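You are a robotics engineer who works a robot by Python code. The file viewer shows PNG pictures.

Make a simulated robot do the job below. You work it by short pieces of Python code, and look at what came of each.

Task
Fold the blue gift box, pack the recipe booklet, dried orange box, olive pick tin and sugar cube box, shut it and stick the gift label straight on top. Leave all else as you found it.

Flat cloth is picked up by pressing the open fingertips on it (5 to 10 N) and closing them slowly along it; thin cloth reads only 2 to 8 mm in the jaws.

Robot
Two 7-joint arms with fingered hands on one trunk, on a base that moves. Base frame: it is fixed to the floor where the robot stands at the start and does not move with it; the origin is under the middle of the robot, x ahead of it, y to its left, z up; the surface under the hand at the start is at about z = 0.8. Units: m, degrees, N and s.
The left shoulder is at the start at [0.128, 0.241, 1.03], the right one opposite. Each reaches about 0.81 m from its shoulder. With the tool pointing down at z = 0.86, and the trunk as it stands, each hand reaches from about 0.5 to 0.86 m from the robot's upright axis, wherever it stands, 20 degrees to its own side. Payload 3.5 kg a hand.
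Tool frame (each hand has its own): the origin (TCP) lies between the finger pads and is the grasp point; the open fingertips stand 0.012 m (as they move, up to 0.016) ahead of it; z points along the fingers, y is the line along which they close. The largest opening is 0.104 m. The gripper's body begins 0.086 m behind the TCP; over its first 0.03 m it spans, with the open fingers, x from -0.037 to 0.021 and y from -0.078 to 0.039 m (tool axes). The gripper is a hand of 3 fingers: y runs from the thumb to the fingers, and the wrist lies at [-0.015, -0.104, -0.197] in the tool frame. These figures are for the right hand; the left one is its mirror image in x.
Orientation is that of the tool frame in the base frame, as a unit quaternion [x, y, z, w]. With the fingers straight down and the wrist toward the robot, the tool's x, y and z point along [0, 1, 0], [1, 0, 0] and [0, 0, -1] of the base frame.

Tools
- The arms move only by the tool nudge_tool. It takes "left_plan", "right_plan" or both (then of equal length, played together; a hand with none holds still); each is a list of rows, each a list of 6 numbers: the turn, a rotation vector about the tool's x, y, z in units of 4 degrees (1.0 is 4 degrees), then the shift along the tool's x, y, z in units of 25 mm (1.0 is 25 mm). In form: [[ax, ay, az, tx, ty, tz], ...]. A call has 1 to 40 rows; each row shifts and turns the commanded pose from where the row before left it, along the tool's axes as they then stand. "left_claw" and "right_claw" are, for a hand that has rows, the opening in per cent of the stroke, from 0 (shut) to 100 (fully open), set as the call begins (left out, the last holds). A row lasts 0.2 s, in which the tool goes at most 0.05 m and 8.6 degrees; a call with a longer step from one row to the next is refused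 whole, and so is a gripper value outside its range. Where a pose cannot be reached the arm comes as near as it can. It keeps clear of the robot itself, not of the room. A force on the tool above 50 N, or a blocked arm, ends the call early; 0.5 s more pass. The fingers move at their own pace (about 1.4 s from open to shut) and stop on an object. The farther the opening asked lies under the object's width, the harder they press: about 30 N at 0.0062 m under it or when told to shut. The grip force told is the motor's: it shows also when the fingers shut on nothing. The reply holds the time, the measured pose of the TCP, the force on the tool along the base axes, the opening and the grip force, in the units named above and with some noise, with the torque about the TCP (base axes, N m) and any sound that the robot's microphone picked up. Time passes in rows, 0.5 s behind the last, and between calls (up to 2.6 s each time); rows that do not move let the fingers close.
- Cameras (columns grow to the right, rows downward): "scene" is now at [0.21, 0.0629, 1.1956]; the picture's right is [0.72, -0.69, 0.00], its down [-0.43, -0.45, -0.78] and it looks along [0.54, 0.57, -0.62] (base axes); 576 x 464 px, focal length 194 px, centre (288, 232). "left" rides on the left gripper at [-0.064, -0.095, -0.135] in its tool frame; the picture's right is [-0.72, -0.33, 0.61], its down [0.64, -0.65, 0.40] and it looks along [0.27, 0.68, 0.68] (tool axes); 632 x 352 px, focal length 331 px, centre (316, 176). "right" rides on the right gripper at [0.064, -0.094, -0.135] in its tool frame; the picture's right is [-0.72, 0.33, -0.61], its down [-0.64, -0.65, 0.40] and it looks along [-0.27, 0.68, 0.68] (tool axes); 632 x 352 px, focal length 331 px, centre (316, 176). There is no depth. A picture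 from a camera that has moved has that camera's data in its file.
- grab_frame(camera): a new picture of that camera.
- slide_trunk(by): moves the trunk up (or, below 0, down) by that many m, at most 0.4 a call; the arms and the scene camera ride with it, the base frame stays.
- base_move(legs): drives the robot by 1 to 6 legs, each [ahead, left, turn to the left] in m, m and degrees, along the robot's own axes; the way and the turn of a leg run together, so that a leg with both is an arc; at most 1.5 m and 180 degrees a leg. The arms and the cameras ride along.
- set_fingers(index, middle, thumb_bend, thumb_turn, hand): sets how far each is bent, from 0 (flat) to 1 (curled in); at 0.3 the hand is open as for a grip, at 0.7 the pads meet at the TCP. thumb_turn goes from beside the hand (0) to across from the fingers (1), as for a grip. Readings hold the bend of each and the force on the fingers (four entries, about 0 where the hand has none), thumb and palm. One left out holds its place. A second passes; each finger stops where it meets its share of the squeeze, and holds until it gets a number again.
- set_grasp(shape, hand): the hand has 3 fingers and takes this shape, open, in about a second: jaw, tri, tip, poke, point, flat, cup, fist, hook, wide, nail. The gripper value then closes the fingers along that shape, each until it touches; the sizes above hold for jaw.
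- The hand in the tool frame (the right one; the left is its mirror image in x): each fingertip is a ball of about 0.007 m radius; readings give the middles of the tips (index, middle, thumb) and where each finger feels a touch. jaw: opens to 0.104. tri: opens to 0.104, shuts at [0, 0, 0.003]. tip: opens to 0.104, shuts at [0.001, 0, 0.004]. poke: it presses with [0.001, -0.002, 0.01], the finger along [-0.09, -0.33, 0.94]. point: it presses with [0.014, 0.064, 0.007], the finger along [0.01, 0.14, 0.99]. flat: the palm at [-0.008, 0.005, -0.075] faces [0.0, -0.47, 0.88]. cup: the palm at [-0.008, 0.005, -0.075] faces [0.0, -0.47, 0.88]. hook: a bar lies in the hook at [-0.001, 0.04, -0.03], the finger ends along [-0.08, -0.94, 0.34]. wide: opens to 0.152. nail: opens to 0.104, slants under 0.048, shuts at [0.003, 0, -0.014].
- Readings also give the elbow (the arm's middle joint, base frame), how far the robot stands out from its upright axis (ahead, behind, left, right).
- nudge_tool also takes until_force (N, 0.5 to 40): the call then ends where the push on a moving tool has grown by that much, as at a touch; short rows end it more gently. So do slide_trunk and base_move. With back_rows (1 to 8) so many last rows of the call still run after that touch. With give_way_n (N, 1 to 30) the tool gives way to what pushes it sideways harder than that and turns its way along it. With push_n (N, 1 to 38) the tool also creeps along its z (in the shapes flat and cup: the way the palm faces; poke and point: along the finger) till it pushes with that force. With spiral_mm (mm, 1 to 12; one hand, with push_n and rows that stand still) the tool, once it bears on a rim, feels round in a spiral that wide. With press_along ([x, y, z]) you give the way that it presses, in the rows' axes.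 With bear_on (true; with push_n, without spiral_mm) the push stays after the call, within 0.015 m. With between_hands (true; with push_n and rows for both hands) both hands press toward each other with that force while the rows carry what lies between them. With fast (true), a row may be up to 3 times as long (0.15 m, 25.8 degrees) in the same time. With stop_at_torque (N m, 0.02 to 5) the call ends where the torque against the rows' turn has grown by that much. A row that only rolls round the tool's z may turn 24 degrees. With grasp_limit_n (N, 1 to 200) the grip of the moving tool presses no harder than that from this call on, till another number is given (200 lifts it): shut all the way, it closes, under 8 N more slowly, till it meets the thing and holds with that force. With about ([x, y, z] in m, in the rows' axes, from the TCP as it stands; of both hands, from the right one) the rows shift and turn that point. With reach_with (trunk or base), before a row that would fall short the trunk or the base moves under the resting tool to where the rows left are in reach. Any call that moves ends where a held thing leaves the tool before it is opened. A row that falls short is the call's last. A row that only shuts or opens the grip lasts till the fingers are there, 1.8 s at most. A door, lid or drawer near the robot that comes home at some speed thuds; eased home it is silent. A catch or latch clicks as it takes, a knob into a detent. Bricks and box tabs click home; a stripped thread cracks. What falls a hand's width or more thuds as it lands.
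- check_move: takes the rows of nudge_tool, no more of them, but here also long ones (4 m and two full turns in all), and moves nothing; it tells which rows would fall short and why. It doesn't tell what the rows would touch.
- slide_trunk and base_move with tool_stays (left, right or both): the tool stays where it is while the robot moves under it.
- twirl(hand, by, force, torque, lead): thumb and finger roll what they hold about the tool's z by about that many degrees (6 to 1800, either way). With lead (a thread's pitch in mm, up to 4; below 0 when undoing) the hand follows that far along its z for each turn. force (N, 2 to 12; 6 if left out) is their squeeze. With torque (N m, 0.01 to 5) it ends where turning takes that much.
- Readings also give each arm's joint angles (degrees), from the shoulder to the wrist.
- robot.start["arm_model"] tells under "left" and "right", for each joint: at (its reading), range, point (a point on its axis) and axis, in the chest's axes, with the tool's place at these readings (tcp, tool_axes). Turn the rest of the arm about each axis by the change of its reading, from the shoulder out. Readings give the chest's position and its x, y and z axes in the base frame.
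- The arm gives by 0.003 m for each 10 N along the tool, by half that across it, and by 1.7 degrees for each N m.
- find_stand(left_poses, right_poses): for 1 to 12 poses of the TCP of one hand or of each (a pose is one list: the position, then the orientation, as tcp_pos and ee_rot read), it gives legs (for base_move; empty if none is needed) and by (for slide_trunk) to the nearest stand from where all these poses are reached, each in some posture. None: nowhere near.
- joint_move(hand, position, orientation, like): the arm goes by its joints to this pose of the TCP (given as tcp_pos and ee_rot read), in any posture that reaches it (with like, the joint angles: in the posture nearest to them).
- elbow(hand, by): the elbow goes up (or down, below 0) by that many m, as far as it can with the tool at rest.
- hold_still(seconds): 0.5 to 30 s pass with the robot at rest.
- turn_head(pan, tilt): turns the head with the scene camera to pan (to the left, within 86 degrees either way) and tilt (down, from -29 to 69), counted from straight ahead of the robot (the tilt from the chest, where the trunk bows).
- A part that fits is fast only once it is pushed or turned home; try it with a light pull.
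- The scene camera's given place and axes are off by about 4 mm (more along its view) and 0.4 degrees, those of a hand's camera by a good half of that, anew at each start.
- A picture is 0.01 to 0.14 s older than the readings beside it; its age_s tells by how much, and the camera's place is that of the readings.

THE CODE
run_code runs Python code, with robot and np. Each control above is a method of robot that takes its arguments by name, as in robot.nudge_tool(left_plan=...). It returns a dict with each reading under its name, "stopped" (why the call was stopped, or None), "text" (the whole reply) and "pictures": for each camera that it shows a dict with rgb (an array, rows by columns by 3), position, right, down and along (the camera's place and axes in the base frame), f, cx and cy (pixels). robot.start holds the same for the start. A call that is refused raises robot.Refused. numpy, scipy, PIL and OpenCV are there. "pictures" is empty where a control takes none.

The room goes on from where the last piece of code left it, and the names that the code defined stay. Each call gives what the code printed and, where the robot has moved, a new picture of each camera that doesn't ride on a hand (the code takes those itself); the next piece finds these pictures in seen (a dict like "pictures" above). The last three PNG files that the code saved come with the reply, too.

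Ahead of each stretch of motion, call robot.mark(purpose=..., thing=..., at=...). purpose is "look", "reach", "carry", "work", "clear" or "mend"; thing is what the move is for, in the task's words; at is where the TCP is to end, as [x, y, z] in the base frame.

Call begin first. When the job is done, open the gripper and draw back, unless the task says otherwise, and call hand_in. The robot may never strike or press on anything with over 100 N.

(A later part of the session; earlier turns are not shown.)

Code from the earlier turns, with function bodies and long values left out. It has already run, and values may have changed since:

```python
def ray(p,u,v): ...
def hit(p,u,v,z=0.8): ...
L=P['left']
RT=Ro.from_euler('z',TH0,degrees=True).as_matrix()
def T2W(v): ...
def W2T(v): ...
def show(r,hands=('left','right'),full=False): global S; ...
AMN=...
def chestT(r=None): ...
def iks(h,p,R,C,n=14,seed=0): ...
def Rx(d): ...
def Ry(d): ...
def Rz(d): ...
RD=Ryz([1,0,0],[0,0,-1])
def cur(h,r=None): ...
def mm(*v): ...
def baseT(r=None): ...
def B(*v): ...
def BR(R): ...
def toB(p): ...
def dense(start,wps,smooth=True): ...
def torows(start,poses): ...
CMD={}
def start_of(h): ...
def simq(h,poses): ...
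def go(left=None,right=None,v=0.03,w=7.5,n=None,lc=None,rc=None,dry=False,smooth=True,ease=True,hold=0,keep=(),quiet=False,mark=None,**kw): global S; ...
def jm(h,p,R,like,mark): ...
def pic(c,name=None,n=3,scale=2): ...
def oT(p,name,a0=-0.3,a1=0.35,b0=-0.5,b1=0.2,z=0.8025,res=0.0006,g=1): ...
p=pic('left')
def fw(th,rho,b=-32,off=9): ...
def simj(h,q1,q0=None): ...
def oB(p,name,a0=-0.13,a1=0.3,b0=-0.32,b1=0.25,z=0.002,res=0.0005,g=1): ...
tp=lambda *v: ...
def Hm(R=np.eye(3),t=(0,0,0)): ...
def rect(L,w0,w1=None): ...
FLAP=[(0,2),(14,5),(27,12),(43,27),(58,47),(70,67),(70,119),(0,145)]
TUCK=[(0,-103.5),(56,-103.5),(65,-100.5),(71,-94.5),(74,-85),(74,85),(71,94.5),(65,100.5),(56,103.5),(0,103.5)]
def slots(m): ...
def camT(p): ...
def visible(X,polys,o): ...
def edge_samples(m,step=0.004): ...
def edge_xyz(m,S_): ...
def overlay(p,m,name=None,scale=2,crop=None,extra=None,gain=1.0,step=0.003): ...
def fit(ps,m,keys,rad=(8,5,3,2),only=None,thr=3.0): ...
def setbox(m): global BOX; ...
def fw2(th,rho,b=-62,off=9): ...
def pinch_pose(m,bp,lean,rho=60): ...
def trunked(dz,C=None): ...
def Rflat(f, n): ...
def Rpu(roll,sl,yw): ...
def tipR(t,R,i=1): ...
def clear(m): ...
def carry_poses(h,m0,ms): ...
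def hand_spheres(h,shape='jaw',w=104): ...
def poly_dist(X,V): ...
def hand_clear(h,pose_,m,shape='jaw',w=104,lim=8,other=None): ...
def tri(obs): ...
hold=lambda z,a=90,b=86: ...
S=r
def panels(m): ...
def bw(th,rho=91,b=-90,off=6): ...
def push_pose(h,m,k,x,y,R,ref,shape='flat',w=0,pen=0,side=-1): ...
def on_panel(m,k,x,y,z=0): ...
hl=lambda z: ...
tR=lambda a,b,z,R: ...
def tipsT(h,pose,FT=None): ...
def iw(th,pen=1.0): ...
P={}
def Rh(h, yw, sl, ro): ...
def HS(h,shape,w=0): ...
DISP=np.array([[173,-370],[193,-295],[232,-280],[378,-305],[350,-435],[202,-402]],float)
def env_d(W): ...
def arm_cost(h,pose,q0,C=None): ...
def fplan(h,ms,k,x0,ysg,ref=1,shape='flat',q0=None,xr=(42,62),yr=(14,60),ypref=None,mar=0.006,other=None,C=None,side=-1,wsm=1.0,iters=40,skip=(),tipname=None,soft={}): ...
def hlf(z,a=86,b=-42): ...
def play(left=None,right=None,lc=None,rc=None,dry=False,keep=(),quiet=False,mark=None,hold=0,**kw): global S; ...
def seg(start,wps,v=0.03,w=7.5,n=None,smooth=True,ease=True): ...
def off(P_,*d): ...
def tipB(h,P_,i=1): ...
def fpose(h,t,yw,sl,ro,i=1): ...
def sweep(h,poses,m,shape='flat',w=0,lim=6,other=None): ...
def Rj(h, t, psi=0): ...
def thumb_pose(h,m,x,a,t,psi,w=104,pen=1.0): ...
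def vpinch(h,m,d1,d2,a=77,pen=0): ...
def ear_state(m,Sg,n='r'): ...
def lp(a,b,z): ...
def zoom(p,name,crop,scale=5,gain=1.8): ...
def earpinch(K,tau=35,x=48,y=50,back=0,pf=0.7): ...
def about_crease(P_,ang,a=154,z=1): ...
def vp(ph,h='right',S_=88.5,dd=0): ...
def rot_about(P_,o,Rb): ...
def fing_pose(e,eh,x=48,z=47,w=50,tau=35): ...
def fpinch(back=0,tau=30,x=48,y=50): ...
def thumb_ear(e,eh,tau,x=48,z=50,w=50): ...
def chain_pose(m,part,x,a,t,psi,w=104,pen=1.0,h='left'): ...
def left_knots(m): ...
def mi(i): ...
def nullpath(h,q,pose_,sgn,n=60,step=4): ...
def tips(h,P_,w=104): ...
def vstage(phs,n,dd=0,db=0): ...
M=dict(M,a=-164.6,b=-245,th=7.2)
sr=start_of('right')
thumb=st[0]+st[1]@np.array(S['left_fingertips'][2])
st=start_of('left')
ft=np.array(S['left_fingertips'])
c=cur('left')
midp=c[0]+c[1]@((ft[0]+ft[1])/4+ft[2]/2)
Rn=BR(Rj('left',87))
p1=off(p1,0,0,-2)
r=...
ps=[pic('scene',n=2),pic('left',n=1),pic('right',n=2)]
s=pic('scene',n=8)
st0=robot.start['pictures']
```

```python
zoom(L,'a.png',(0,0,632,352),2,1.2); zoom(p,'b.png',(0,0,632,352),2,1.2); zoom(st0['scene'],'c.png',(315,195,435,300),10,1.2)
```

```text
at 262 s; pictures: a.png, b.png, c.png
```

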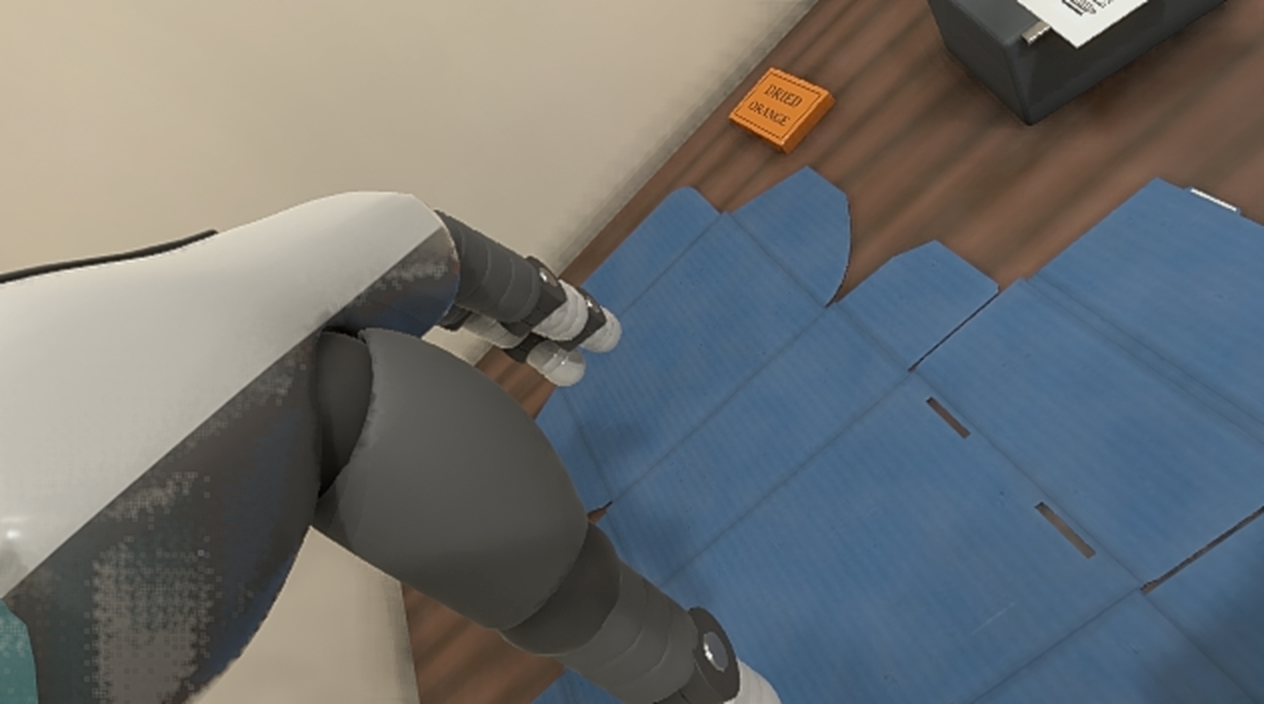

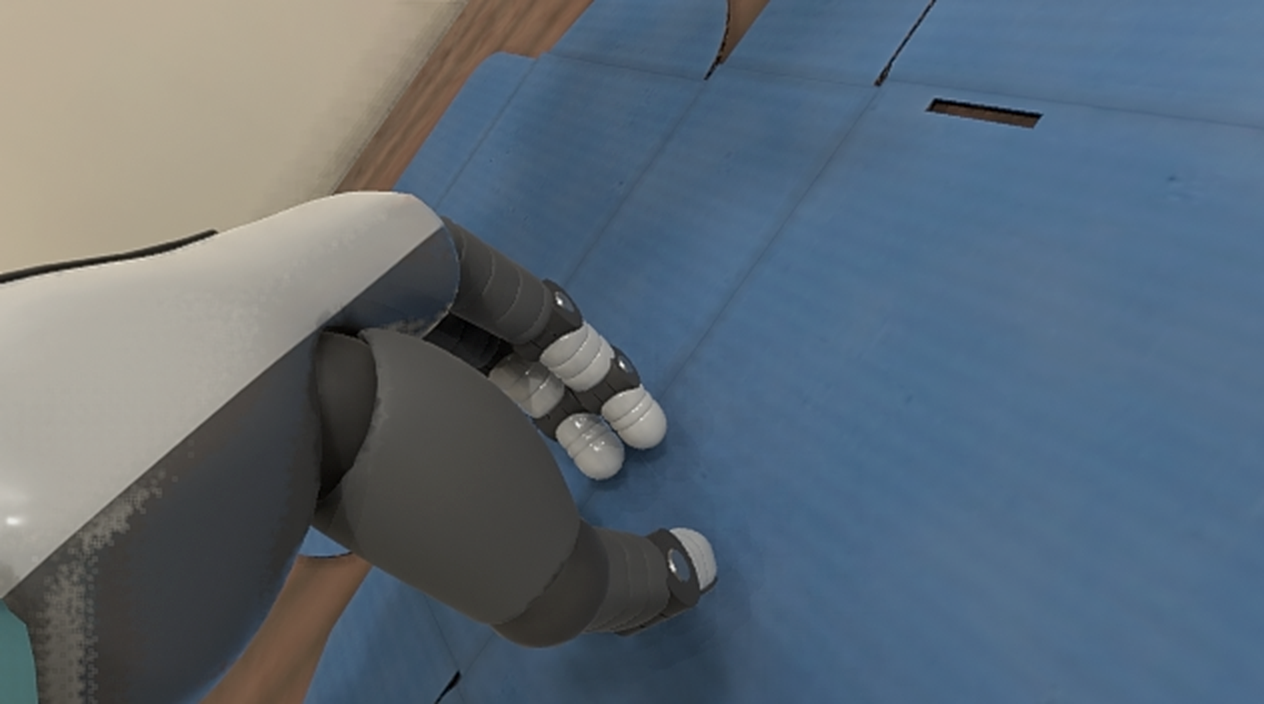

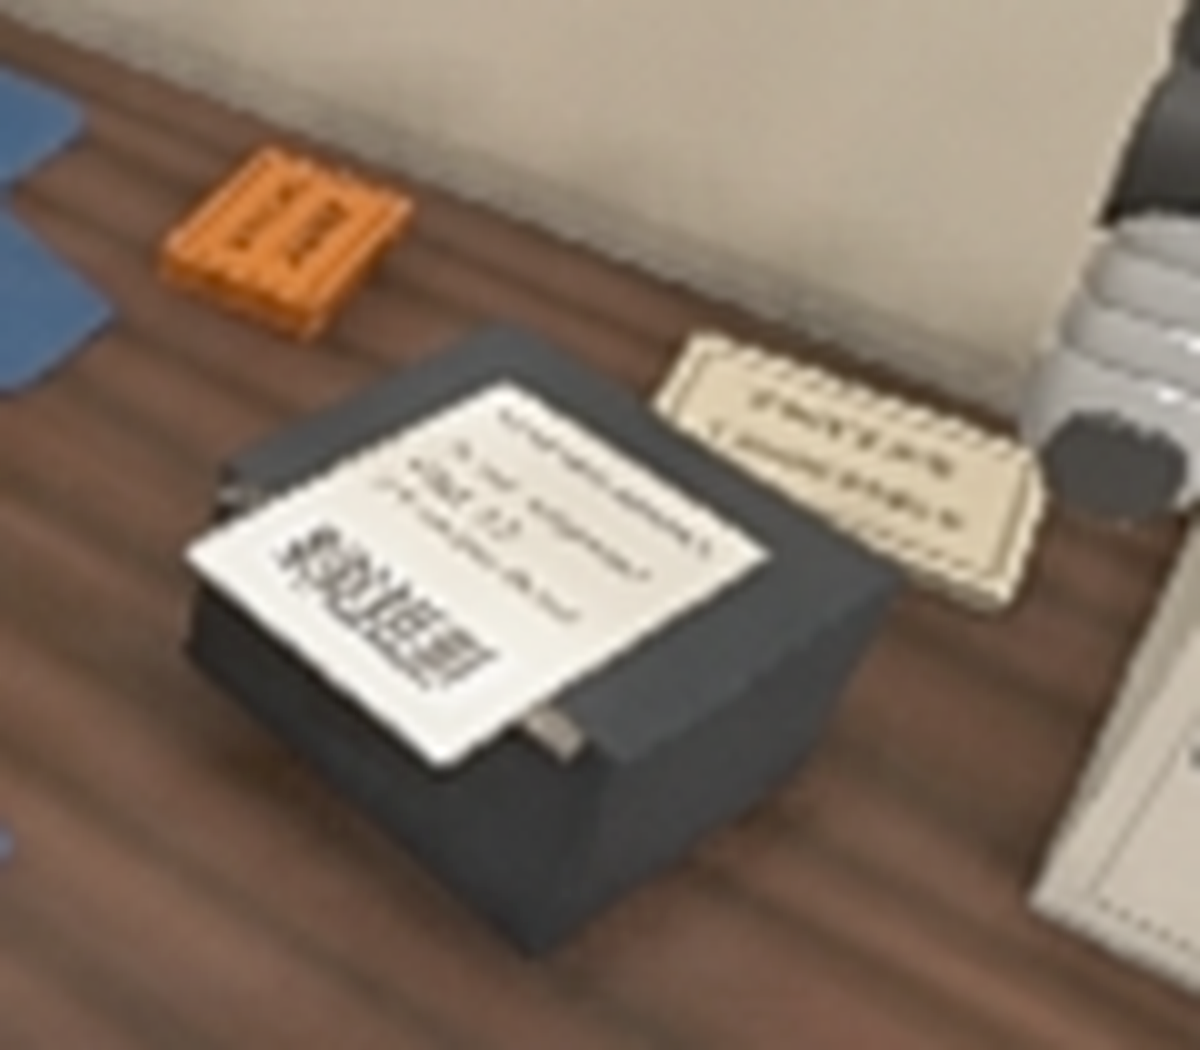

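```python
def standC(a,b,h,zc):
    # chest pose for the robot at (a,b) heading h (T frame), chest height zc (T, m)
    ah=np.interp(zc,[0.106,0.236,0.378,0.6],[0.155,0.1085,0.0545,-0.02]); pit=np.interp(zc,[0.106,0.236,0.378,0.6],[25.8,17.6,8.6,0])
    return mm(a,b,0)+Rz(h)@np.array([ah,0,zc]), Rz(h)@Ry(pit)
print(chestT(), standC(*(baseT()[0][:2]*1000),baseT()[1],0.378))
def arm_spheres(pts):
    A=[(pts[1]+(pts[3]-pts[1])*t,0.06) for t in np.linspace(0.2,1,8)]+[(pts[3]+(pts[5]-pts[3])*t,0.055-0.01*t) for t in np.linspace(0,1,9)]
    return np.array([x[0] for x in A]),np.array([x[1] for x in A])
def arm_clear(pts,m):
    W,r=arm_spheres(pts); d=(env_d(W)-r).min(); db=min((poly_dist(W,V)-r).min() for V in panels(m)[0].values())
    return int(d*1000),int(db*1000)
def Rg(yaw=0,tilt=0,side=0): return Rz(yaw)@Ry(-tilt)@Rx(side)@RD
print(np.round(Rg(0,20),2))
MF=dict(M,Sl=90,Il=180,EFl=90,EKl=90,F=87,K=89,a=45,b=-70,th=0)
def best(h,P_,C,m):
    s=iks(h,P_[0],P_[1],C,5)
    if not s: return None
    rg=AMN[h]['rg']; sc=[(min(min(arm_clear(pts,m)),30)+np.min(np.minimum(q-rg[:,0],rg[:,1]-q).clip(0,25)),q,pts) for q,pts in s]
    _,q,pts=max(sc,key=lambda x:x[0]); return np.round(q).astype(int).tolist(),arm_clear(pts,m),int(np.linalg.norm(pts[5]-pts[1])*1000)
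def poses_for(m):
    o=mm(m['a'],m['b'],0)
    return [('right','booklet',(mm(435,-388,12),Rg(-3,5))),('right','orange',(mm(416,-203,14),Ry(-15)@Rg(90))),('left','tin',(mm(424,221,12),Rg(0,8))),('left','sugar',(mm(355,226,14),Rg(0,8))),
      ('right','p book',(o+mm(77,-45,16),Rg(0,5))),('right','p orange',(o+mm(77,-48,24),Ry(-15)@Rg(90))),('left','p tin',(o+mm(77,55,16),Rg(-90,8)))]
for st_ in [(-335,-130,0,0.236),(-310,-130,0,0.236),(-335,-130,0,0.16),(-300,-130,0,0.3)]:
    C=standC(*st_); print(st_)
    for h,n,P_ in poses_for(MF): print('  ',n,best(h,P_,C,MF))
```

```text
(array([-0.454, -0.312,  0.378]), array([[ 0.93 , -0.338,  0.141],
       [ 0.334,  0.941,  0.051],
       [-0.15 , -0.   ,  0.989]])) (array([-0.453, -0.31 ,  0.378]), array([[ 0.93 , -0.34 ,  0.141],
       [ 0.337,  0.94 ,  0.051],
       [-0.15 ,  0.   ,  0.989]]))
[[ 0.    0.94  0.34]
 [ 1.    0.    0.  ]
 [ 0.    0.34 -0.94]]
(-335, -130, 0, 0.236)
   booklet ([85, 28, -50, 64, 39, -68, 30], (46, 130), 522)
   orange None
   tin ([73, 5, 19, 66, 1, -77, -20], (18, 35), 517)
   sugar ([131, -16, 131, 90, 119, 47, 86], (48, 34), 452)
   p book ([124, 6, -108, 125, 58, -89, 123], (157, 83), 319)
   p orange ([83, 27, -66, 123, 65, -74, -7], (61, 72), 328)
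   p tin ([67, 48, -46, 119, 95, -73, -32], (-46, 20), 346)
(-310, -130, 0, 0.236)
   booklet ([83, 32, -51, 74, 39, -71, 34], (47, 135), 497)
   orange ([95, 9, -55, 39, 86, -73, -74], (48, 62), 565)
   tin ([67, 6, 17, 76, 4, -82, -18], (-3, 36), 493)
   sugar ([55, 13, 13, 97, 14, -92, -11], (-46, 74), 428)
   p book ([127, 3, -109, 129, 60, -90, 129], (157, 83), 303)
   p orange ([84, 28, -68, 128, 64, -74, -1], (64, 72), 306)
   p tin ([64, 50, -44, 125, 94, -72, -29], (-54, 20), 321)
(-335, -130, 0, 0.16)
   booklet ([99, 34, -56, 74, 47, -77, 34], (37, 136), 496)
   orange ([108, 9, -56, 38, 89, -79, -70], (17, 63), 566)
   tin ([91, 44, -44, 76, 50, -72, 20], (-29, 100), 491)
   sugar ([149, -17, 132, 97, 108, 47, 90], (48, 30), 427)
   p book ([141, 7, -99, 128, 73, -90, 122], (119, 83), 305)
   p orange ([105, 27, -68, 127, 78, -74, 3], (59, 69), 311)
   p tin ([83, 51, -45, 125, 104, -76, -22], (-55, 20), 321)
(-300, -130, 0, 0.3)
   booklet ([73, 28, -49, 65, 34, -62, 31], (58, 130), 519)
   orange None
   tin ([61, 5, 19, 67, 4, -70, -20], (49, 39), 515)
   sugar ([47, 8, 16, 90, 11, -81, -16], (1, 65), 451)
   p book ([109, 4, -113, 124, 46, -92, 127], (157, 83), 324)
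   p orange ([65, 27, -65, 123, 54, -73, -12], (67, 72), 327)
   p tin ([51, 47, -45, 118, 88, -69, -38], (-43, 20), 347)
at 262 s; pictures: none, as the robot has not moved
```

```python
ps=[pic('scene',n=3),pic('left'),pic('right')]
M=fit(ps,dict(M,Sl=90,Il=180,EFl=90,EKl=90),['a','b','th','F','K'],rad=(6,4,3,2)); setbox(M)
def relbox(m,st_from,st_to):
    Z=Rz(st_to[2]-st_from[2]); v=Z@np.array([m['a']-st_from[0],m['b']-st_from[1],0]); return dict(m,a=st_to[0]+v[0],b=st_to[1]+v[1],th=m['th']+st_to[2]-st_from[2])
bt,hd=baseT(); st_now=(bt[0]*1000,bt[1]*1000,hd); ST1=(-305,-190,15)
MF=dict(M,a=90,b=-55,th=0); Mi=relbox(MF,ST1,st_now); print(Mi)
ms=[dict(M,**{k:M[k]+(Mi[k]-M[k])*t for k in ('a','b','th')}) for t in (0.08,0.27,0.5,0.73,0.92,1)]
cl=carry_poses('left',M,ms); cr=[(p_+mm(0,0,4),R_) for p_,R_ in carry_poses('right',M,ms)]
for h,ps_ in (('left',cl),('right',cr)):
    q,pts=simq(h,ps_)[-1]
    pts2=(pts-mm(*st_now[:2],0))@Rz(ST1[2]-st_now[2]).T+mm(*ST1[:2],0); print(h,'after drive elbow',np.round(pts2[3]*1000),'wrist',np.round(pts2[5]*1000),arm_clear(pts2,MF))
C=standC(*ST1,0.378)
for h,n,P_ in poses_for(MF)[:2]+poses_for(MF)[4:6]+[('right','orange25',(mm(416,-203,14),Ry(-25)@Rg(90))),('right','p orange25',(mm(167,-103,24),Ry(-25)@Rg(90)))]: print('  ',n,best(h,P_,C,MF))
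C=standC(-305,-190,-15,0.378)
for h,n,P_ in poses_for(MF)[2:4]+poses_for(MF)[6:]: print('  ',n,best(h,P_,C,MF))
```

```text
{'a': -164.8, 'b': -245.2, 'th': 7.0, 'F': 86.6, 'K': 88.5} n 1252 med 0.23
{'a': np.float64(-122.54639890765048), 'b': np.float64(-160.57793161534084), 'th': 4.900000000000002, 'F': 86.61897912397943, 'K': 88.52013777596392, 'L': 0, 'Ir': 180, 'EKr': 90, 'EFr': 90, 'Sr': 90, 'EKl': 90, 'EFl': 90, 'Sl': 90, 'T': 0, 'Il': 180}
left model: err 0.0000 q [ 58.  21. -39.  69.  82. -92. -75.] elbow [-329.   87.  204.] wrist [-51.  79. 238.]
left after drive elbow [-95. 209. 204.] wrist [181. 177. 238.] (65, 49)
right model: err 0.0000 q [ 66.  34. -86.  89. 105. -23. -49.] elbow [ -92. -591.  235.] wrist [  -7. -337.  153.]
right after drive elbow [  84. -487.  235.] wrist [ 190. -241.  153.] (36, 13)
   booklet ([54, 38, -43, 67, 27, -56, 41], (69, 130), 515)
   orange ([83, 0, 106, 11, 119, 62, 72], (63, 55), 582)
   p book ([81, 14, -105, 105, 29, -93, 114], (141, 83), 399)
   p orange ([47, 27, -56, 107, 45, -65, -20], (90, 74), 392)
   orange25 ([67, 23, -54, 47, 81, -49, -78], (69, 63), 554)
   p orange25 ([43, 27, -57, 112, 31, -64, -19], (91, 86), 371)
   tin ([43, 52, -22, 54, 55, -41, -1], (53, 62), 542)
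   sugar ([41, 13, 53, 78, 11, -73, -42], (48, 28), 485)
   p tin ([11, 54, -8, 102, 95, -72, -66], (27, 22), 409)
at 262 s; pictures: none, as the robot has not moved
```

```python
sl=start_of('left'); sr=start_of('right')
r=play(left=[sl]+cl,right=[off(sr,0,0,4)]+cr,mark=('carry','blue gift box','left'),keep=('left','right'))
def drive(to,mark=None,**kw):
    bt,hd=baseT(); d=np.array([to[0]/1000-bt[0],to[1]/1000-bt[1],0]); dh=to[2]-hd
    v=Rz(-hd-dh/2)@d; k=1 if abs(dh)<1e-3 else np.radians(dh/2)/np.sin(np.radians(dh/2))
    if mark: robot.mark(purpose=mark[0],thing=mark[1],at=[float(x) for x in T2W(mm(to[0],to[1],0)+Rz(dh)@(cur(mark[2])[0]-bt*[1,1,0]))])
    r=robot.base_move(legs=[[float(v[0]*k),float(v[1]*k),float(dh)]],**kw); 
    b0,h0=bt,hd; show(r); b1,h1=baseT(); print('base',np.round(b1*1000,1),round(h1,1))
    for h in list(CMD):
        if r['stopped']: CMD.pop(h)
        else: Z=Rz(h1-h0); CMD[h]=(b1+Z@(CMD[h][0]-b0),Z@CMD[h][1])
    return r
ps=[pic('scene',n=2),pic('left',n=1),pic('right',n=1)]
Mx=fit(ps,Mi,['a','b','th'],rad=(10,6,4,3,2))
overlay(ps[0],Mx,'s.png',3,(190,120,470,370))
```

```text
t 263.6 stopped: None
left T [-55.9 -39.4  44.8] y [ 0.09 -0.99  0.06] z [ 0.   -0.06 -1.  ] F [ 0.  -1.5 -0.2] w 0.0088 gf 30.1 ff [16.6, 8.2, 0.1, 0.1, 23.6, 0.1]
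   q [57.6, 20.8, -38.4, 68.8, 81.2, -92.0, -74.9] elbowT [-329.   84.  204.] tipsT [[-64.1, -51.7, 42.7], [-44.8, -50.3, 43.5], [-57.0, -32.1, 42.3]]
right T [ -36. -166.   13.] y [-0.08  0.92  0.39] z [-0.03  0.39 -0.92] F [-1.2  0.2  5.7] w 0.0 gf 30.4 ff [0.1, 0.1, 0.0, 0.0, 0.0, 0.0]
   q [66.6, 33.8, -86.3, 88.8, 105.9, -22.5, -49.7] elbowT [ -93. -592.  234.] tipsT [[-42.5, -165.6, 10.2], [-23.2, -163.8, 11.5], [-34.4, -163.5, 14.7]]
   * left_touch [[-0.008, 0.0065, 0.0033], [0.0102, 0.0078, 0.0025], [-0.0014, -0.0023, 0.0026]]
   * left joints allow a turn about the tool's z of [90.0, -170.0]
   * right joints allow a turn about the tool's z of [0.0, -140.0]
{'a': -127.0, 'b': -160.9, 'th': 3.0} n 1346 med 0.32
at 264 s; pictures: scene, s.png
```

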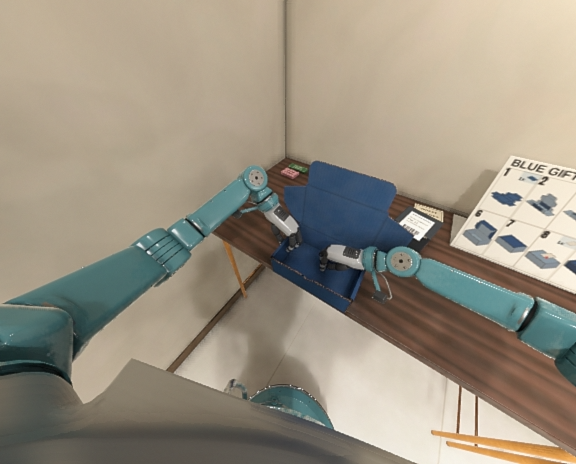

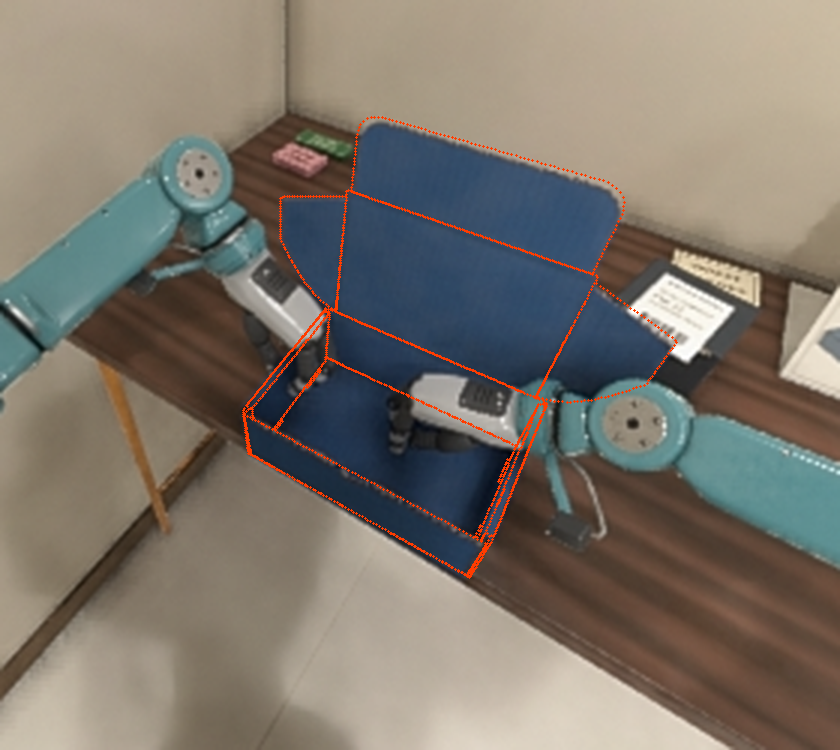

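```python
M=dict(Mx); bt,hd=baseT(); st_a=(bt[0]*1000,bt[1]*1000,hd)
r=drive(ST1,mark=('carry','blue gift box','left'))
bt,hd=baseT(); Mp=relbox(M,st_a,(bt[0]*1000,bt[1]*1000,hd)); print(Mp['a'],Mp['b'],Mp['th'])
ps=[pic('scene',n=4),pic('left',n=2),pic('right',n=2)]
Mx=fit(ps,Mp,['a','b','th','F','K'],rad=(10,6,4,3,2))
overlay(ps[0],Mx,'s.png',3,(190,100,520,370))
show(r,(),True)
```

```text
t 265.6 stopped: None
left T [166.2  60.2  46. ] y [-0.   -1.    0.06] z [-0.   -0.06 -1.  ] F [-0.7  0.4  0.6] w 0.0097 gf 29.9 ff [16.2, 8.2, 0.0, 0.0, 24.8, 0.1]
   q [57.6, 20.8, -38.5, 68.8, 81.1, -92.1, -74.9] elbowT [-95. 206. 204.] tipsT [[156.9, 48.7, 43.9], [176.5, 46.5, 45.0], [165.7, 67.6, 43.5]]
right T [175.1 -71.6  12.8] y [0.   0.92 0.39] z [ 0.01  0.39 -0.92] F [-0.5 -0.5  7. ] w 0.0 gf 29.9 ff [0.0, 0.0, 0.0, 0.0, 0.0, 0.1]
   q [66.8, 33.7, -86.5, 88.7, 105.4, -22.2, -49.2] elbowT [  81. -488.  235.] tipsT [[168.7, -70.6, 10.0], [188.2, -70.1, 12.4], [177.1, -68.4, 15.1]]
   * left_touch [[-0.0076, 0.007, 0.0026], [0.0098, 0.0085, 0.0013], [-0.0011, -0.0028, 0.0024]]
base [-307.4 -195.3    0. ] 15.0
83.14766853405774 -60.22212769106412 -1.9167025210353117
{'a': 81.9, 'b': -52.4, 'th': -4.7, 'F': 87.7, 'K': 88.8} n 1585 med 0.32
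t 265.6 stopped: None
   * left_touch [[-0.0076, 0.007, 0.0026], [0.0098, 0.0085, 0.0013], [-0.0011, -0.0028, 0.0024]]
{'trunk travel left (down, up)': [-0.273, 0.481], 'robot x, y, heading': [0.0113, 0.2993, 18.7], 'stands out': [0.618, 0.24, 0.406, 0.45], 'chest position': [0.0627, 0.3184, 1.1781], 'chest axes': [[0.9379, 0.3129, -0.1499], [-0.3165, 0.9486, 0.0], [0.1422, 0.0474, 0.9887]], 'head pan, tilt': [15.0, 47.9]}
at 266 s; pictures: scene, s.png
```

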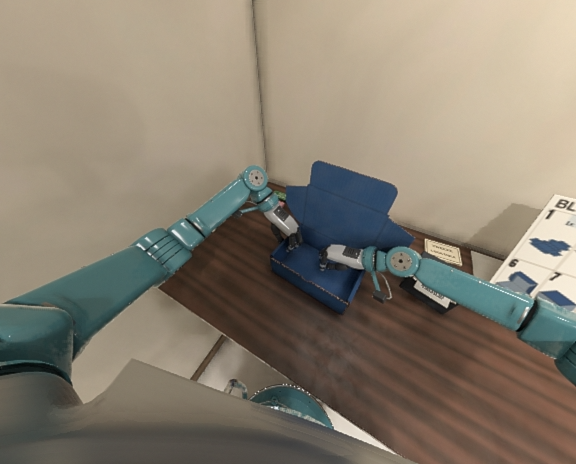

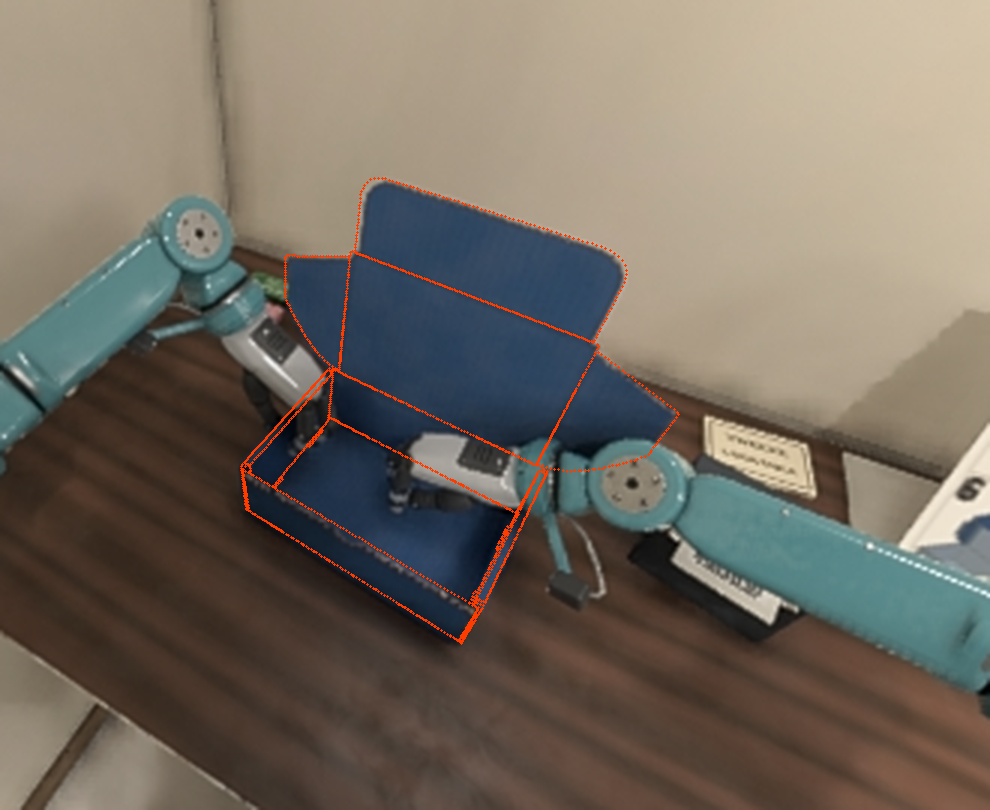

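```python
M=dict(Mx); setbox(M); SC1=pic('scene',n=10)
zoom(SC1,'a.png',(405,220,485,290),14,1.2); zoom(st0['scene'],'b.png',(370,215,430,265),18,1.2)
```

```text
at 266 s; pictures: a.png, b.png
```

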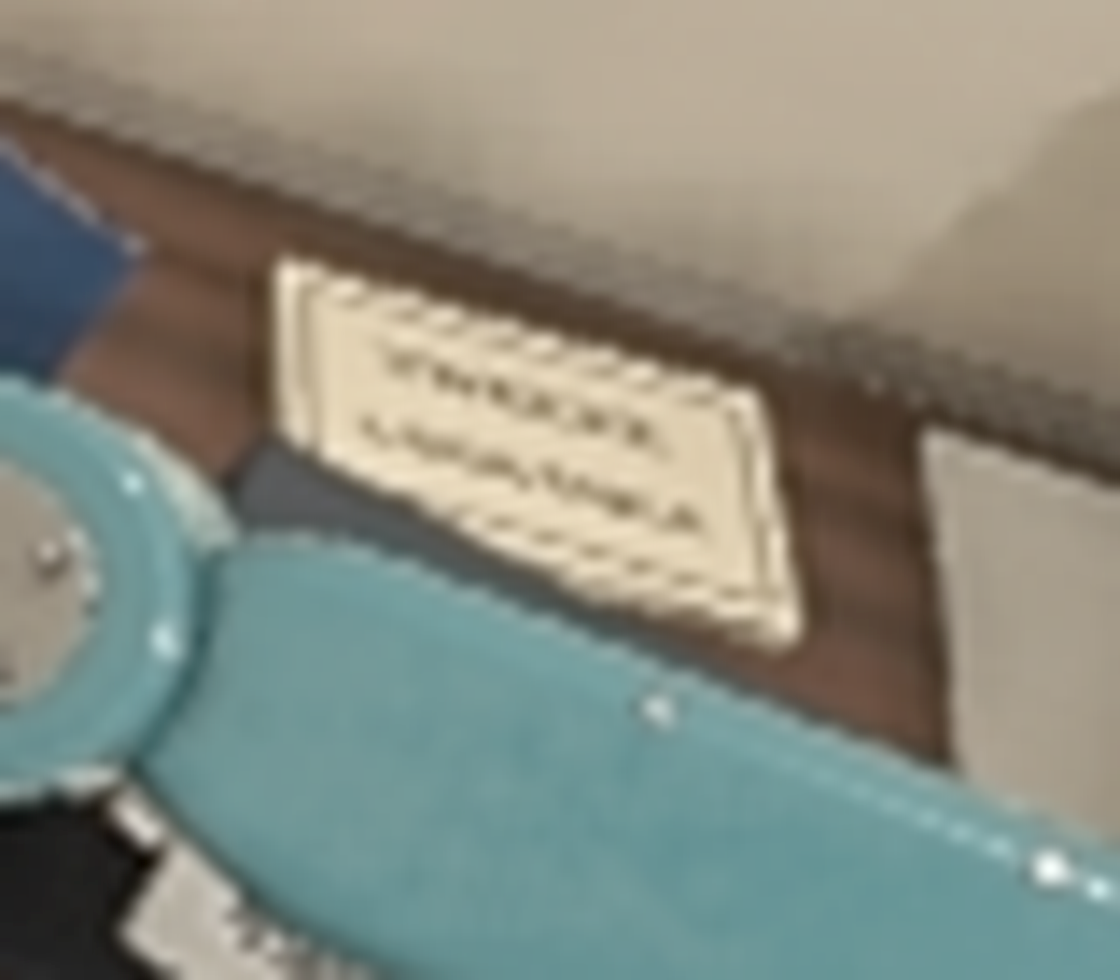

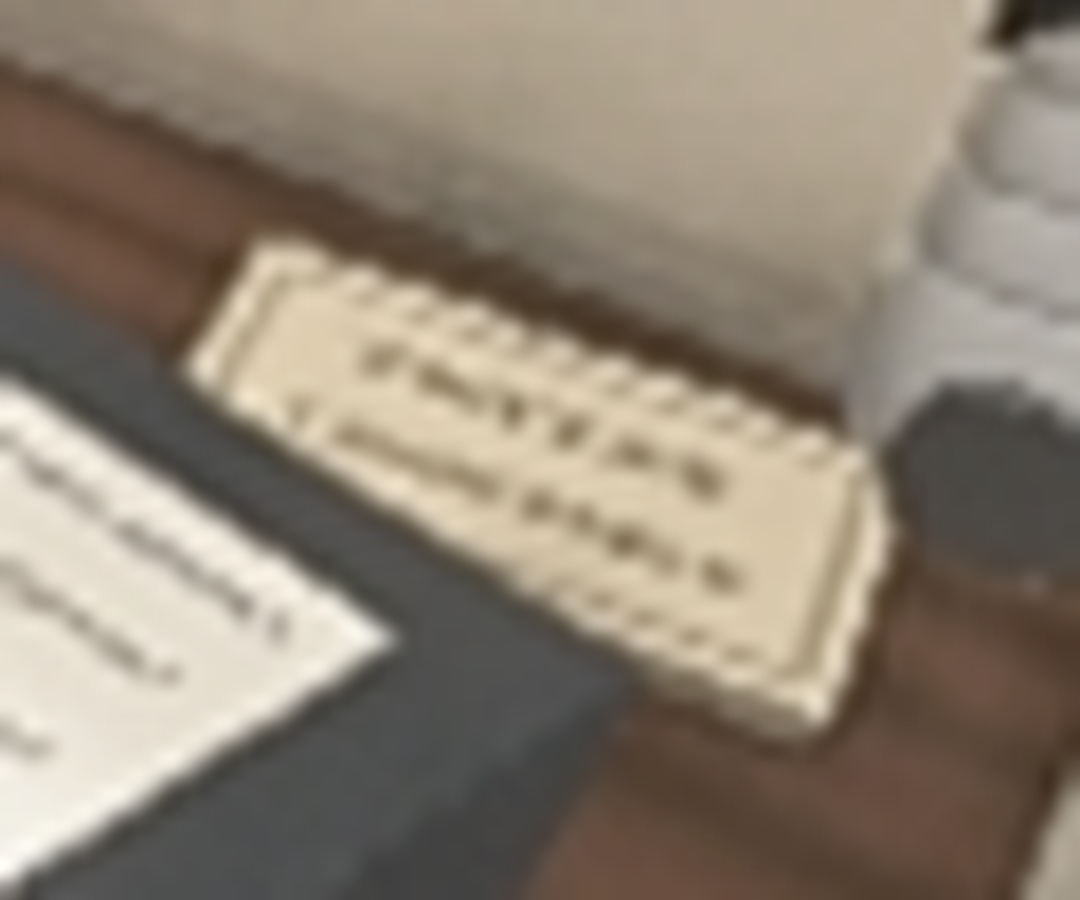

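```python
def HT(p,u,v,z): return np.round(W2T(hit(p,u,v,0.8+z/1000))*1000,1)
A=lambda x,y:(405+x/14,220+y/14); Bq=lambda x,y:(370+x/18,215+y/18)
S0=st0['scene']
print('back-left',tri([(SC1,*A(277,255)),(S0,*Bq(260,233))]),'front-right',tri([(SC1,*A(803,637)),(S0,*Bq(828,722))]))
for z in (6,9):
    print(z,[HT(SC1,*A(*x),z)[:2] for x in ((277,255),(758,390),(803,637),(278,430))],[HT(S0,*Bq(*x),z)[:2] for x in ((260,233),(895,470),(828,722),(185,372))])
print('table back edge',[HT(SC1,*A(*x),1.3)[:2] for x in ((10,100),(400,230),(780,355),(1100,480))],[HT(S0,*Bq(*x),1.3)[:2] for x in ((10,62),(400,240),(820,412))])
print('disp back corners',HT(SC1,*A(270,440),73),HT(S0,*Bq(640,680),73),HT(S0,315+50,195+32,73))
print('stand',HT(SC1,*A(922,428),2),HT(SC1,*A(950,760),2))
# room corner line
for pp,n in ((SC1,'c1.png'),): zoom(pp,n,(230,0,300,200),5,1.0)
zoom(S0,'c0.png',(225,0,295,200),5,1.0)
```

```text
back-left (array([ 464.6, -332.9,    6.3]), [0.1, 0.1]) front-right (array([ 402. , -446.6,    4.2]), [0.2, 0.2])
6 [array([ 464.6, -332.9]), array([ 475.2, -437.5]), array([ 399.4, -445.2]), array([ 404.4, -337.8])] [array([ 465.4, -332.8]), array([ 472.3, -437.3]), array([ 400.5, -446.7]), array([ 416.7, -338.9])]
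9 [array([ 461. , -331.8]), array([ 471.5, -435.8]), array([ 396.2, -443.4]), array([ 401.2, -336.7])] [array([ 460.8, -333.7]), array([ 467.7, -437.4]), array([ 396.4, -446.7]), array([ 412.6, -339.7])]
table back edge [array([ 494.7, -267.9]), array([ 495.1, -361.4]), array([ 496.1, -445.2]), array([ 490. , -510.3])] [array([ 494.5, -273.3]), array([ 487.9, -351.4]), array([ 487.4, -423.2])]
disp back corners [ 328.6 -310.5   73. ] [ 301.9 -426.    73. ] [ 332. -311.   73.]
stand [ 486.3 -473.9    2. ] [ 383.  -474.6    2. ]
at 266 s; pictures: c1.png, c0.png
```

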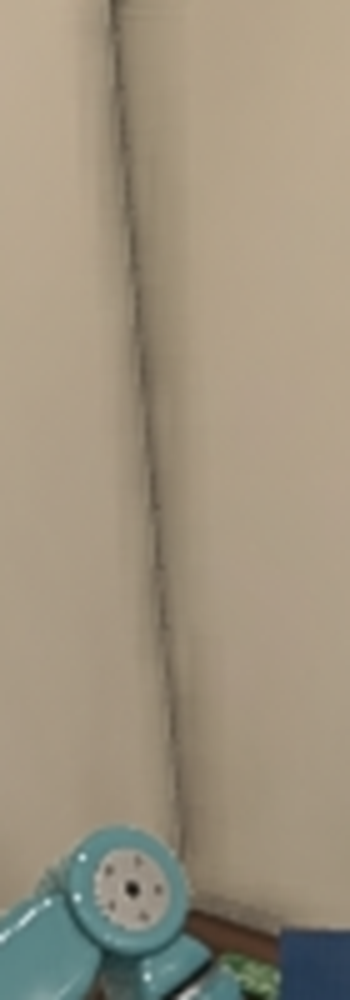

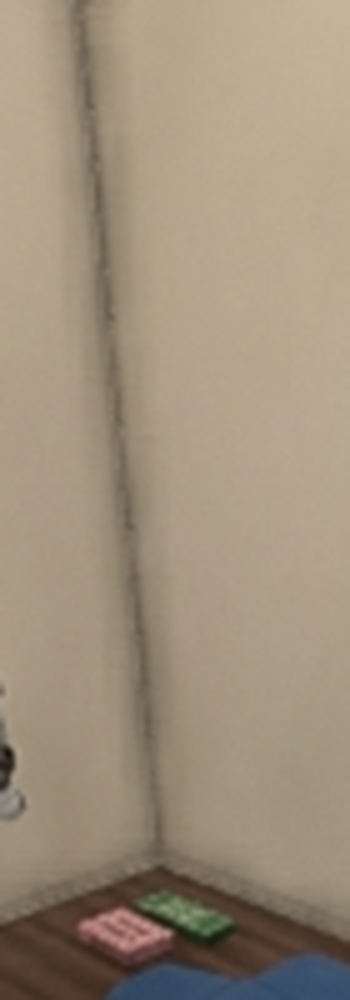

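```python
def corner_bearing(pp,u0,u1,v0,v1):
    g=np.asarray(pp['rgb'],float).sum(-1); out=[]
    for v in range(v0,v1):
        uc=u0+(u1-u0)*(v-v0)/(v1-v0); us=np.arange(int(uc)-3,int(uc)+5); w=g[v,us].max()-g[v,us]; w=np.clip(w-0.5*w.max(),0,None); u=(w*(us+0.5)).sum()/w.sum()
        d=ray(pp,u,v+0.5)@RT; out.append(np.degrees(np.arctan2(d[1],d[0])))
    return W2T(pp['position'])[:2]*1000,np.median(out),np.polyfit(np.arange(len(out)),out,1)
o1=corner_bearing(SC1,253.3,265.4,2,160); o2=corner_bearing(S0,241,256.3,2,165); o3=corner_bearing(s,285.5,285.5,2,150); print(o1,o2,o3)
A_=np.array([[-np.sin(np.radians(o[1])),np.cos(np.radians(o[1]))] for o in (o1,o2,o3)]); b_=np.array([A_[i]@o[0] for i,o in enumerate((o1,o2,o3))])
x=np.linalg.lstsq(A_,b_,rcond=None)[0]; print(x,A_@x-b_)
print('table corner',HT(S0,225+158/5,862/5,1.3),HT(s,265+335/16,145+200/16,1.3))
```

```text
(array([-160.152, -133.543]), np.float64(36.44559941369894), array([ 0.001, 36.402])) (array([-124.411, -443.997]), np.float64(51.80784011121294), array([ 0.001, 51.722])) (array([-364.249, -258.633]), np.float64(35.26472047724509), array([ 0.001, 35.196]))
[506.203 357.68 ] [-0.704  0.051  0.655]
table corner [496.5 353.4   1.3] [483.9 343.5   1.3]
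at 266 s; pictures: none, as the robot has not moved
```

```python
DISP=np.array([[173,-370],[193,-295],[232,-280],[335,-303],[305,-432],[202,-402.]])
def env_d(W):
    ed=(-119.3-0.0135*W[:,1]*1000)/1000
    dx=np.maximum(0,ed-W[:,0]); dz=np.maximum(0,np.maximum(W[:,2]-0.0013,-0.024-W[:,2]))
    d=np.where((dx>0)|(dz>0),np.hypot(dx,dz),-np.minimum(W[:,0]-ed,0.0013-W[:,2]))
    V=np.c_[DISP/1000,np.full(len(DISP),0.078)]; W2=W.copy(); W2[:,2]=np.maximum(W2[:,2],0.078)
    SH=np.array([[305,-480,0],[305,-900,0],[490,-900,330],[490,-480,330.]])/1000
    return np.minimum(np.minimum(np.minimum(d,poly_dist(W,SH)),poly_dist(W2,V)),np.minimum(0.345-W[:,1],0.502-W[:,0]))
def check_path(h,poses,m,w=104,shape='jaw',lim=12,other=None,held=None,skip=()):
    qs=simq(h,poses); rg=AMN[h]['rg']; N,X,r=HS(h,shape,w)
    for i,(P_,(q,pts)) in enumerate(zip(poses,qs)):
        mm_=m(i) if callable(m) else m; PL=panels(mm_)[0]; W=P_[0]+X@P_[1].T; out={}
        d=env_d(W)-r; j=d.argmin()
        if d[j]*1000<lim: out['env-'+N[j]]=int(d[j]*1000)
        for k,V in PL.items():
            if k in skip: continue
            d=poly_dist(W,V)-r-0.0015; j=d.argmin()
            if d[j]*1000<lim: out[k+'-'+N[j]]=int(d[j]*1000)
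        if held is not None:
            Wh=P_[0]+held@P_[1].T; d=env_d(Wh).min()
            if d*1000<lim: out['held-env']=int(d*1000)
            for k,V in PL.items():
                d=poly_dist(Wh,V).min()-0.0015
                if d*1000<lim: out['held-'+k]=int(d*1000)
        ac=arm_clear(pts,mm_)
        if min(ac)<lim: out['arm']=ac
        mg=np.minimum(q-rg[:,0],rg[:,1]-q)
        if mg.min()<6: out['j%d'%(mg.argmin()+1)]=int(q[mg.argmin()])
        o=other(i) if callable(other) else other
        if o is not None:
            N2,X2,r2=HS(o[0],o[2],o[3]); W2=o[1][0]+X2@o[1][1].T; d=(np.linalg.norm(W[:,None]-W2[None],axis=2)-r2[None]-r[:,None]).min()
            if d*1000<lim+10: out['hand']=int(d*1000)
        if out: print(' ',i,np.round(P_[0]*1000),out)
BK=dict(c=np.array([433,-389.5]),yaw=5.)
sr=start_of('right')
hovb=(mm(424,-390,105),Rg(5,0))
pr=[off(sr,0,0,5),off(sr,0,0,16)]
pr+=seg(pr[-1],[(B(78,-20,105),BR(Rj('right',72))),(B(60,-150,135),Rz(-35)@BR(Rj('right',78))),(mm(190,-345,135),Rg(25,0)),(mm(330,-388,125),Rg(10,0)),hovb],v=0.045,w=8)
print(len(pr)); check_path('right',pr,M,86,other=('left',cur('left'),'jaw',10)); play(right=pr,dry=True)
```

```text
19
right model: err 0.0000 q [ 86.  50. -83.  73.  60. -55.  41.] elbow [  84. -559.  331.] wrist [ 321. -414.  302.]
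  0 [175. -74.  16.] {'env-thumbtip': -14, 'base-thumbtip': -7, 'L-ring': 3, 'Dr-wrist': -11, 'EKr-palm': 8, 'Sr-palm': 5, 'Pr-palm': 2, 'Ir-palm': 2, 'arm': (47, -8)}
  1 [175. -74.  27.] {'env-thumbtip': -3, 'base-thumbtip': -5, 'L-ring': 3, 'Dr-wrist': -10, 'arm': (57, -8)}
  2 [171. -74.  50.] {'L-ring': 8, 'Dr-wrist': -3, 'arm': (83, -1)}
  8 [ 129. -207.  136.] {'j4': 141}
  9 [ 136. -248.  136.] {'j4': 142}
  10 [ 151. -288.  136.] {'j4': 141}
  11 [ 172. -325.  135.] {'j4': 138}
  18 [ 424. -390.  105.] {'env-middle': 11}
right model: err 0.0000 q [ 86.  50. -83.  73.  60. -55.  41.] elbow [  84. -559.  331.] wrist [ 321. -414.  302.]
CHECK 19 rows: every row is in reach
right fingertips at the last pose, as now bent (base frame): [[0.752, 0.163, 0.902], [0.756, 0.144, 0.903], [0.758, 0.155, 0.906]]
at 266 s; pictures: scene
```

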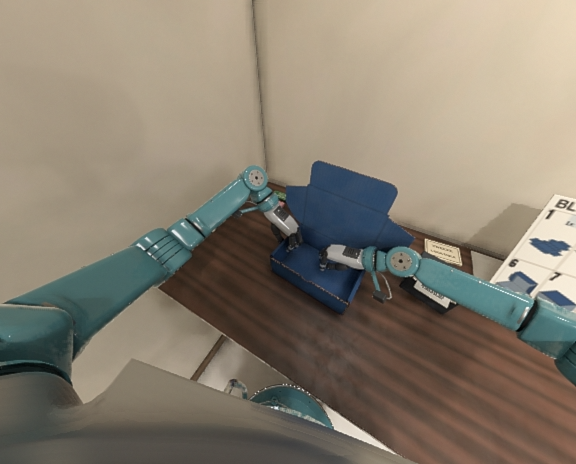

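```python
pr=[off(sr,0,0,5),off(sr,-3,0,16)]
pr+=seg(pr[-1],[(B(74,-24,102),BR(Rj('right',70))),(B(76,-150,116),Rz(-5)@BR(Rj('right',74))),(mm(185,-315,118),Rz(-25)@BR(Rj('right',82))),(mm(310,-378,118),Rg(28,0)),hovb],v=0.045,w=8)
print(len(pr)); check_path('right',pr,M,0,other=('left',cur('left'),'jaw',10)); play(right=pr,dry=True)
```

```text
18
right model: err 0.0000 q [ 95.  50. -99.  73.  66. -49.  44.] elbow [  88. -558.  358.] wrist [ 321. -414.  302.]
  0 [175. -74.  16.] {'env-thumbtip': 2, 'base-thumbtip': 0, 'L-ring': 3, 'Dr-wrist': -11, 'EKr-palm': 8, 'Sr-palm': 5, 'Pr-palm': 2, 'Ir-palm': 2, 'arm': (47, -8)}
  1 [172. -74.  27.] {'base-thumbtip': 10, 'L-ring': 5, 'Dr-wrist': -7, 'arm': (58, -5)}
  2 [167. -74.  50.] {'Dr-wrist': 0, 'arm': (81, 2)}
right model: err 0.0000 q [ 95.  50. -99.  73.  66. -49.  44.] elbow [  88. -558.  358.] wrist [ 321. -414.  302.]
CHECK 18 rows: every row is in reach
right fingertips at the last pose, as now bent (base frame): [[0.753, 0.163, 0.902], [0.756, 0.144, 0.903], [0.758, 0.155, 0.906]]
at 266 s; pictures: scene
```

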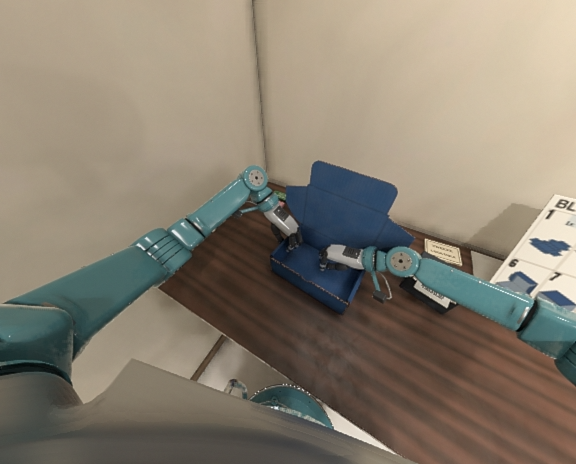

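```python
r=play(right=pr,mark=('reach','recipe booklet','right'),keep=('right',))
RB=pic('right',n=5); SC2=pic('scene',n=5)
zoom(RB,'r.png',(0,0,632,352),2,1.1)
Mx=fit([SC2,pic('left',n=1)],M,['a','b','th','F','K'],rad=(6,4,3,2))
```

```text
t 269.6 stopped: None
right T [ 423.4 -385.3  106. ] y [ 1.    0.09 -0.01] z [-0.01 -0.   -1.  ] F [-0.5 -0.6  0.1] w 0.0 gf 30.1 ff [0.0, 0.1, 0.1, 0.1, 0.1, 0.1]
   q [91.6, 49.8, -92.4, 72.9, 63.4, -51.9, 43.3] elbowT [  88. -558.  346.] tipsT [[420.9, -379.0, 104.7], [425.8, -398.2, 104.9], [427.4, -387.0, 106.9]]
   * left_touch [[-0.0061, 0.0085, 0.0027], [0.0101, 0.0075, 0.0007], [-0.0037, -0.0023, 0.003]]
   * right joints allow a turn about the tool's z of [80.0, -60.0]
{'a': 83.9, 'b': -55.6, 'th': -2.6, 'F': 89.6, 'K': 87.5} n 958 med 0.41
at 270 s; pictures: scene, r.png
```

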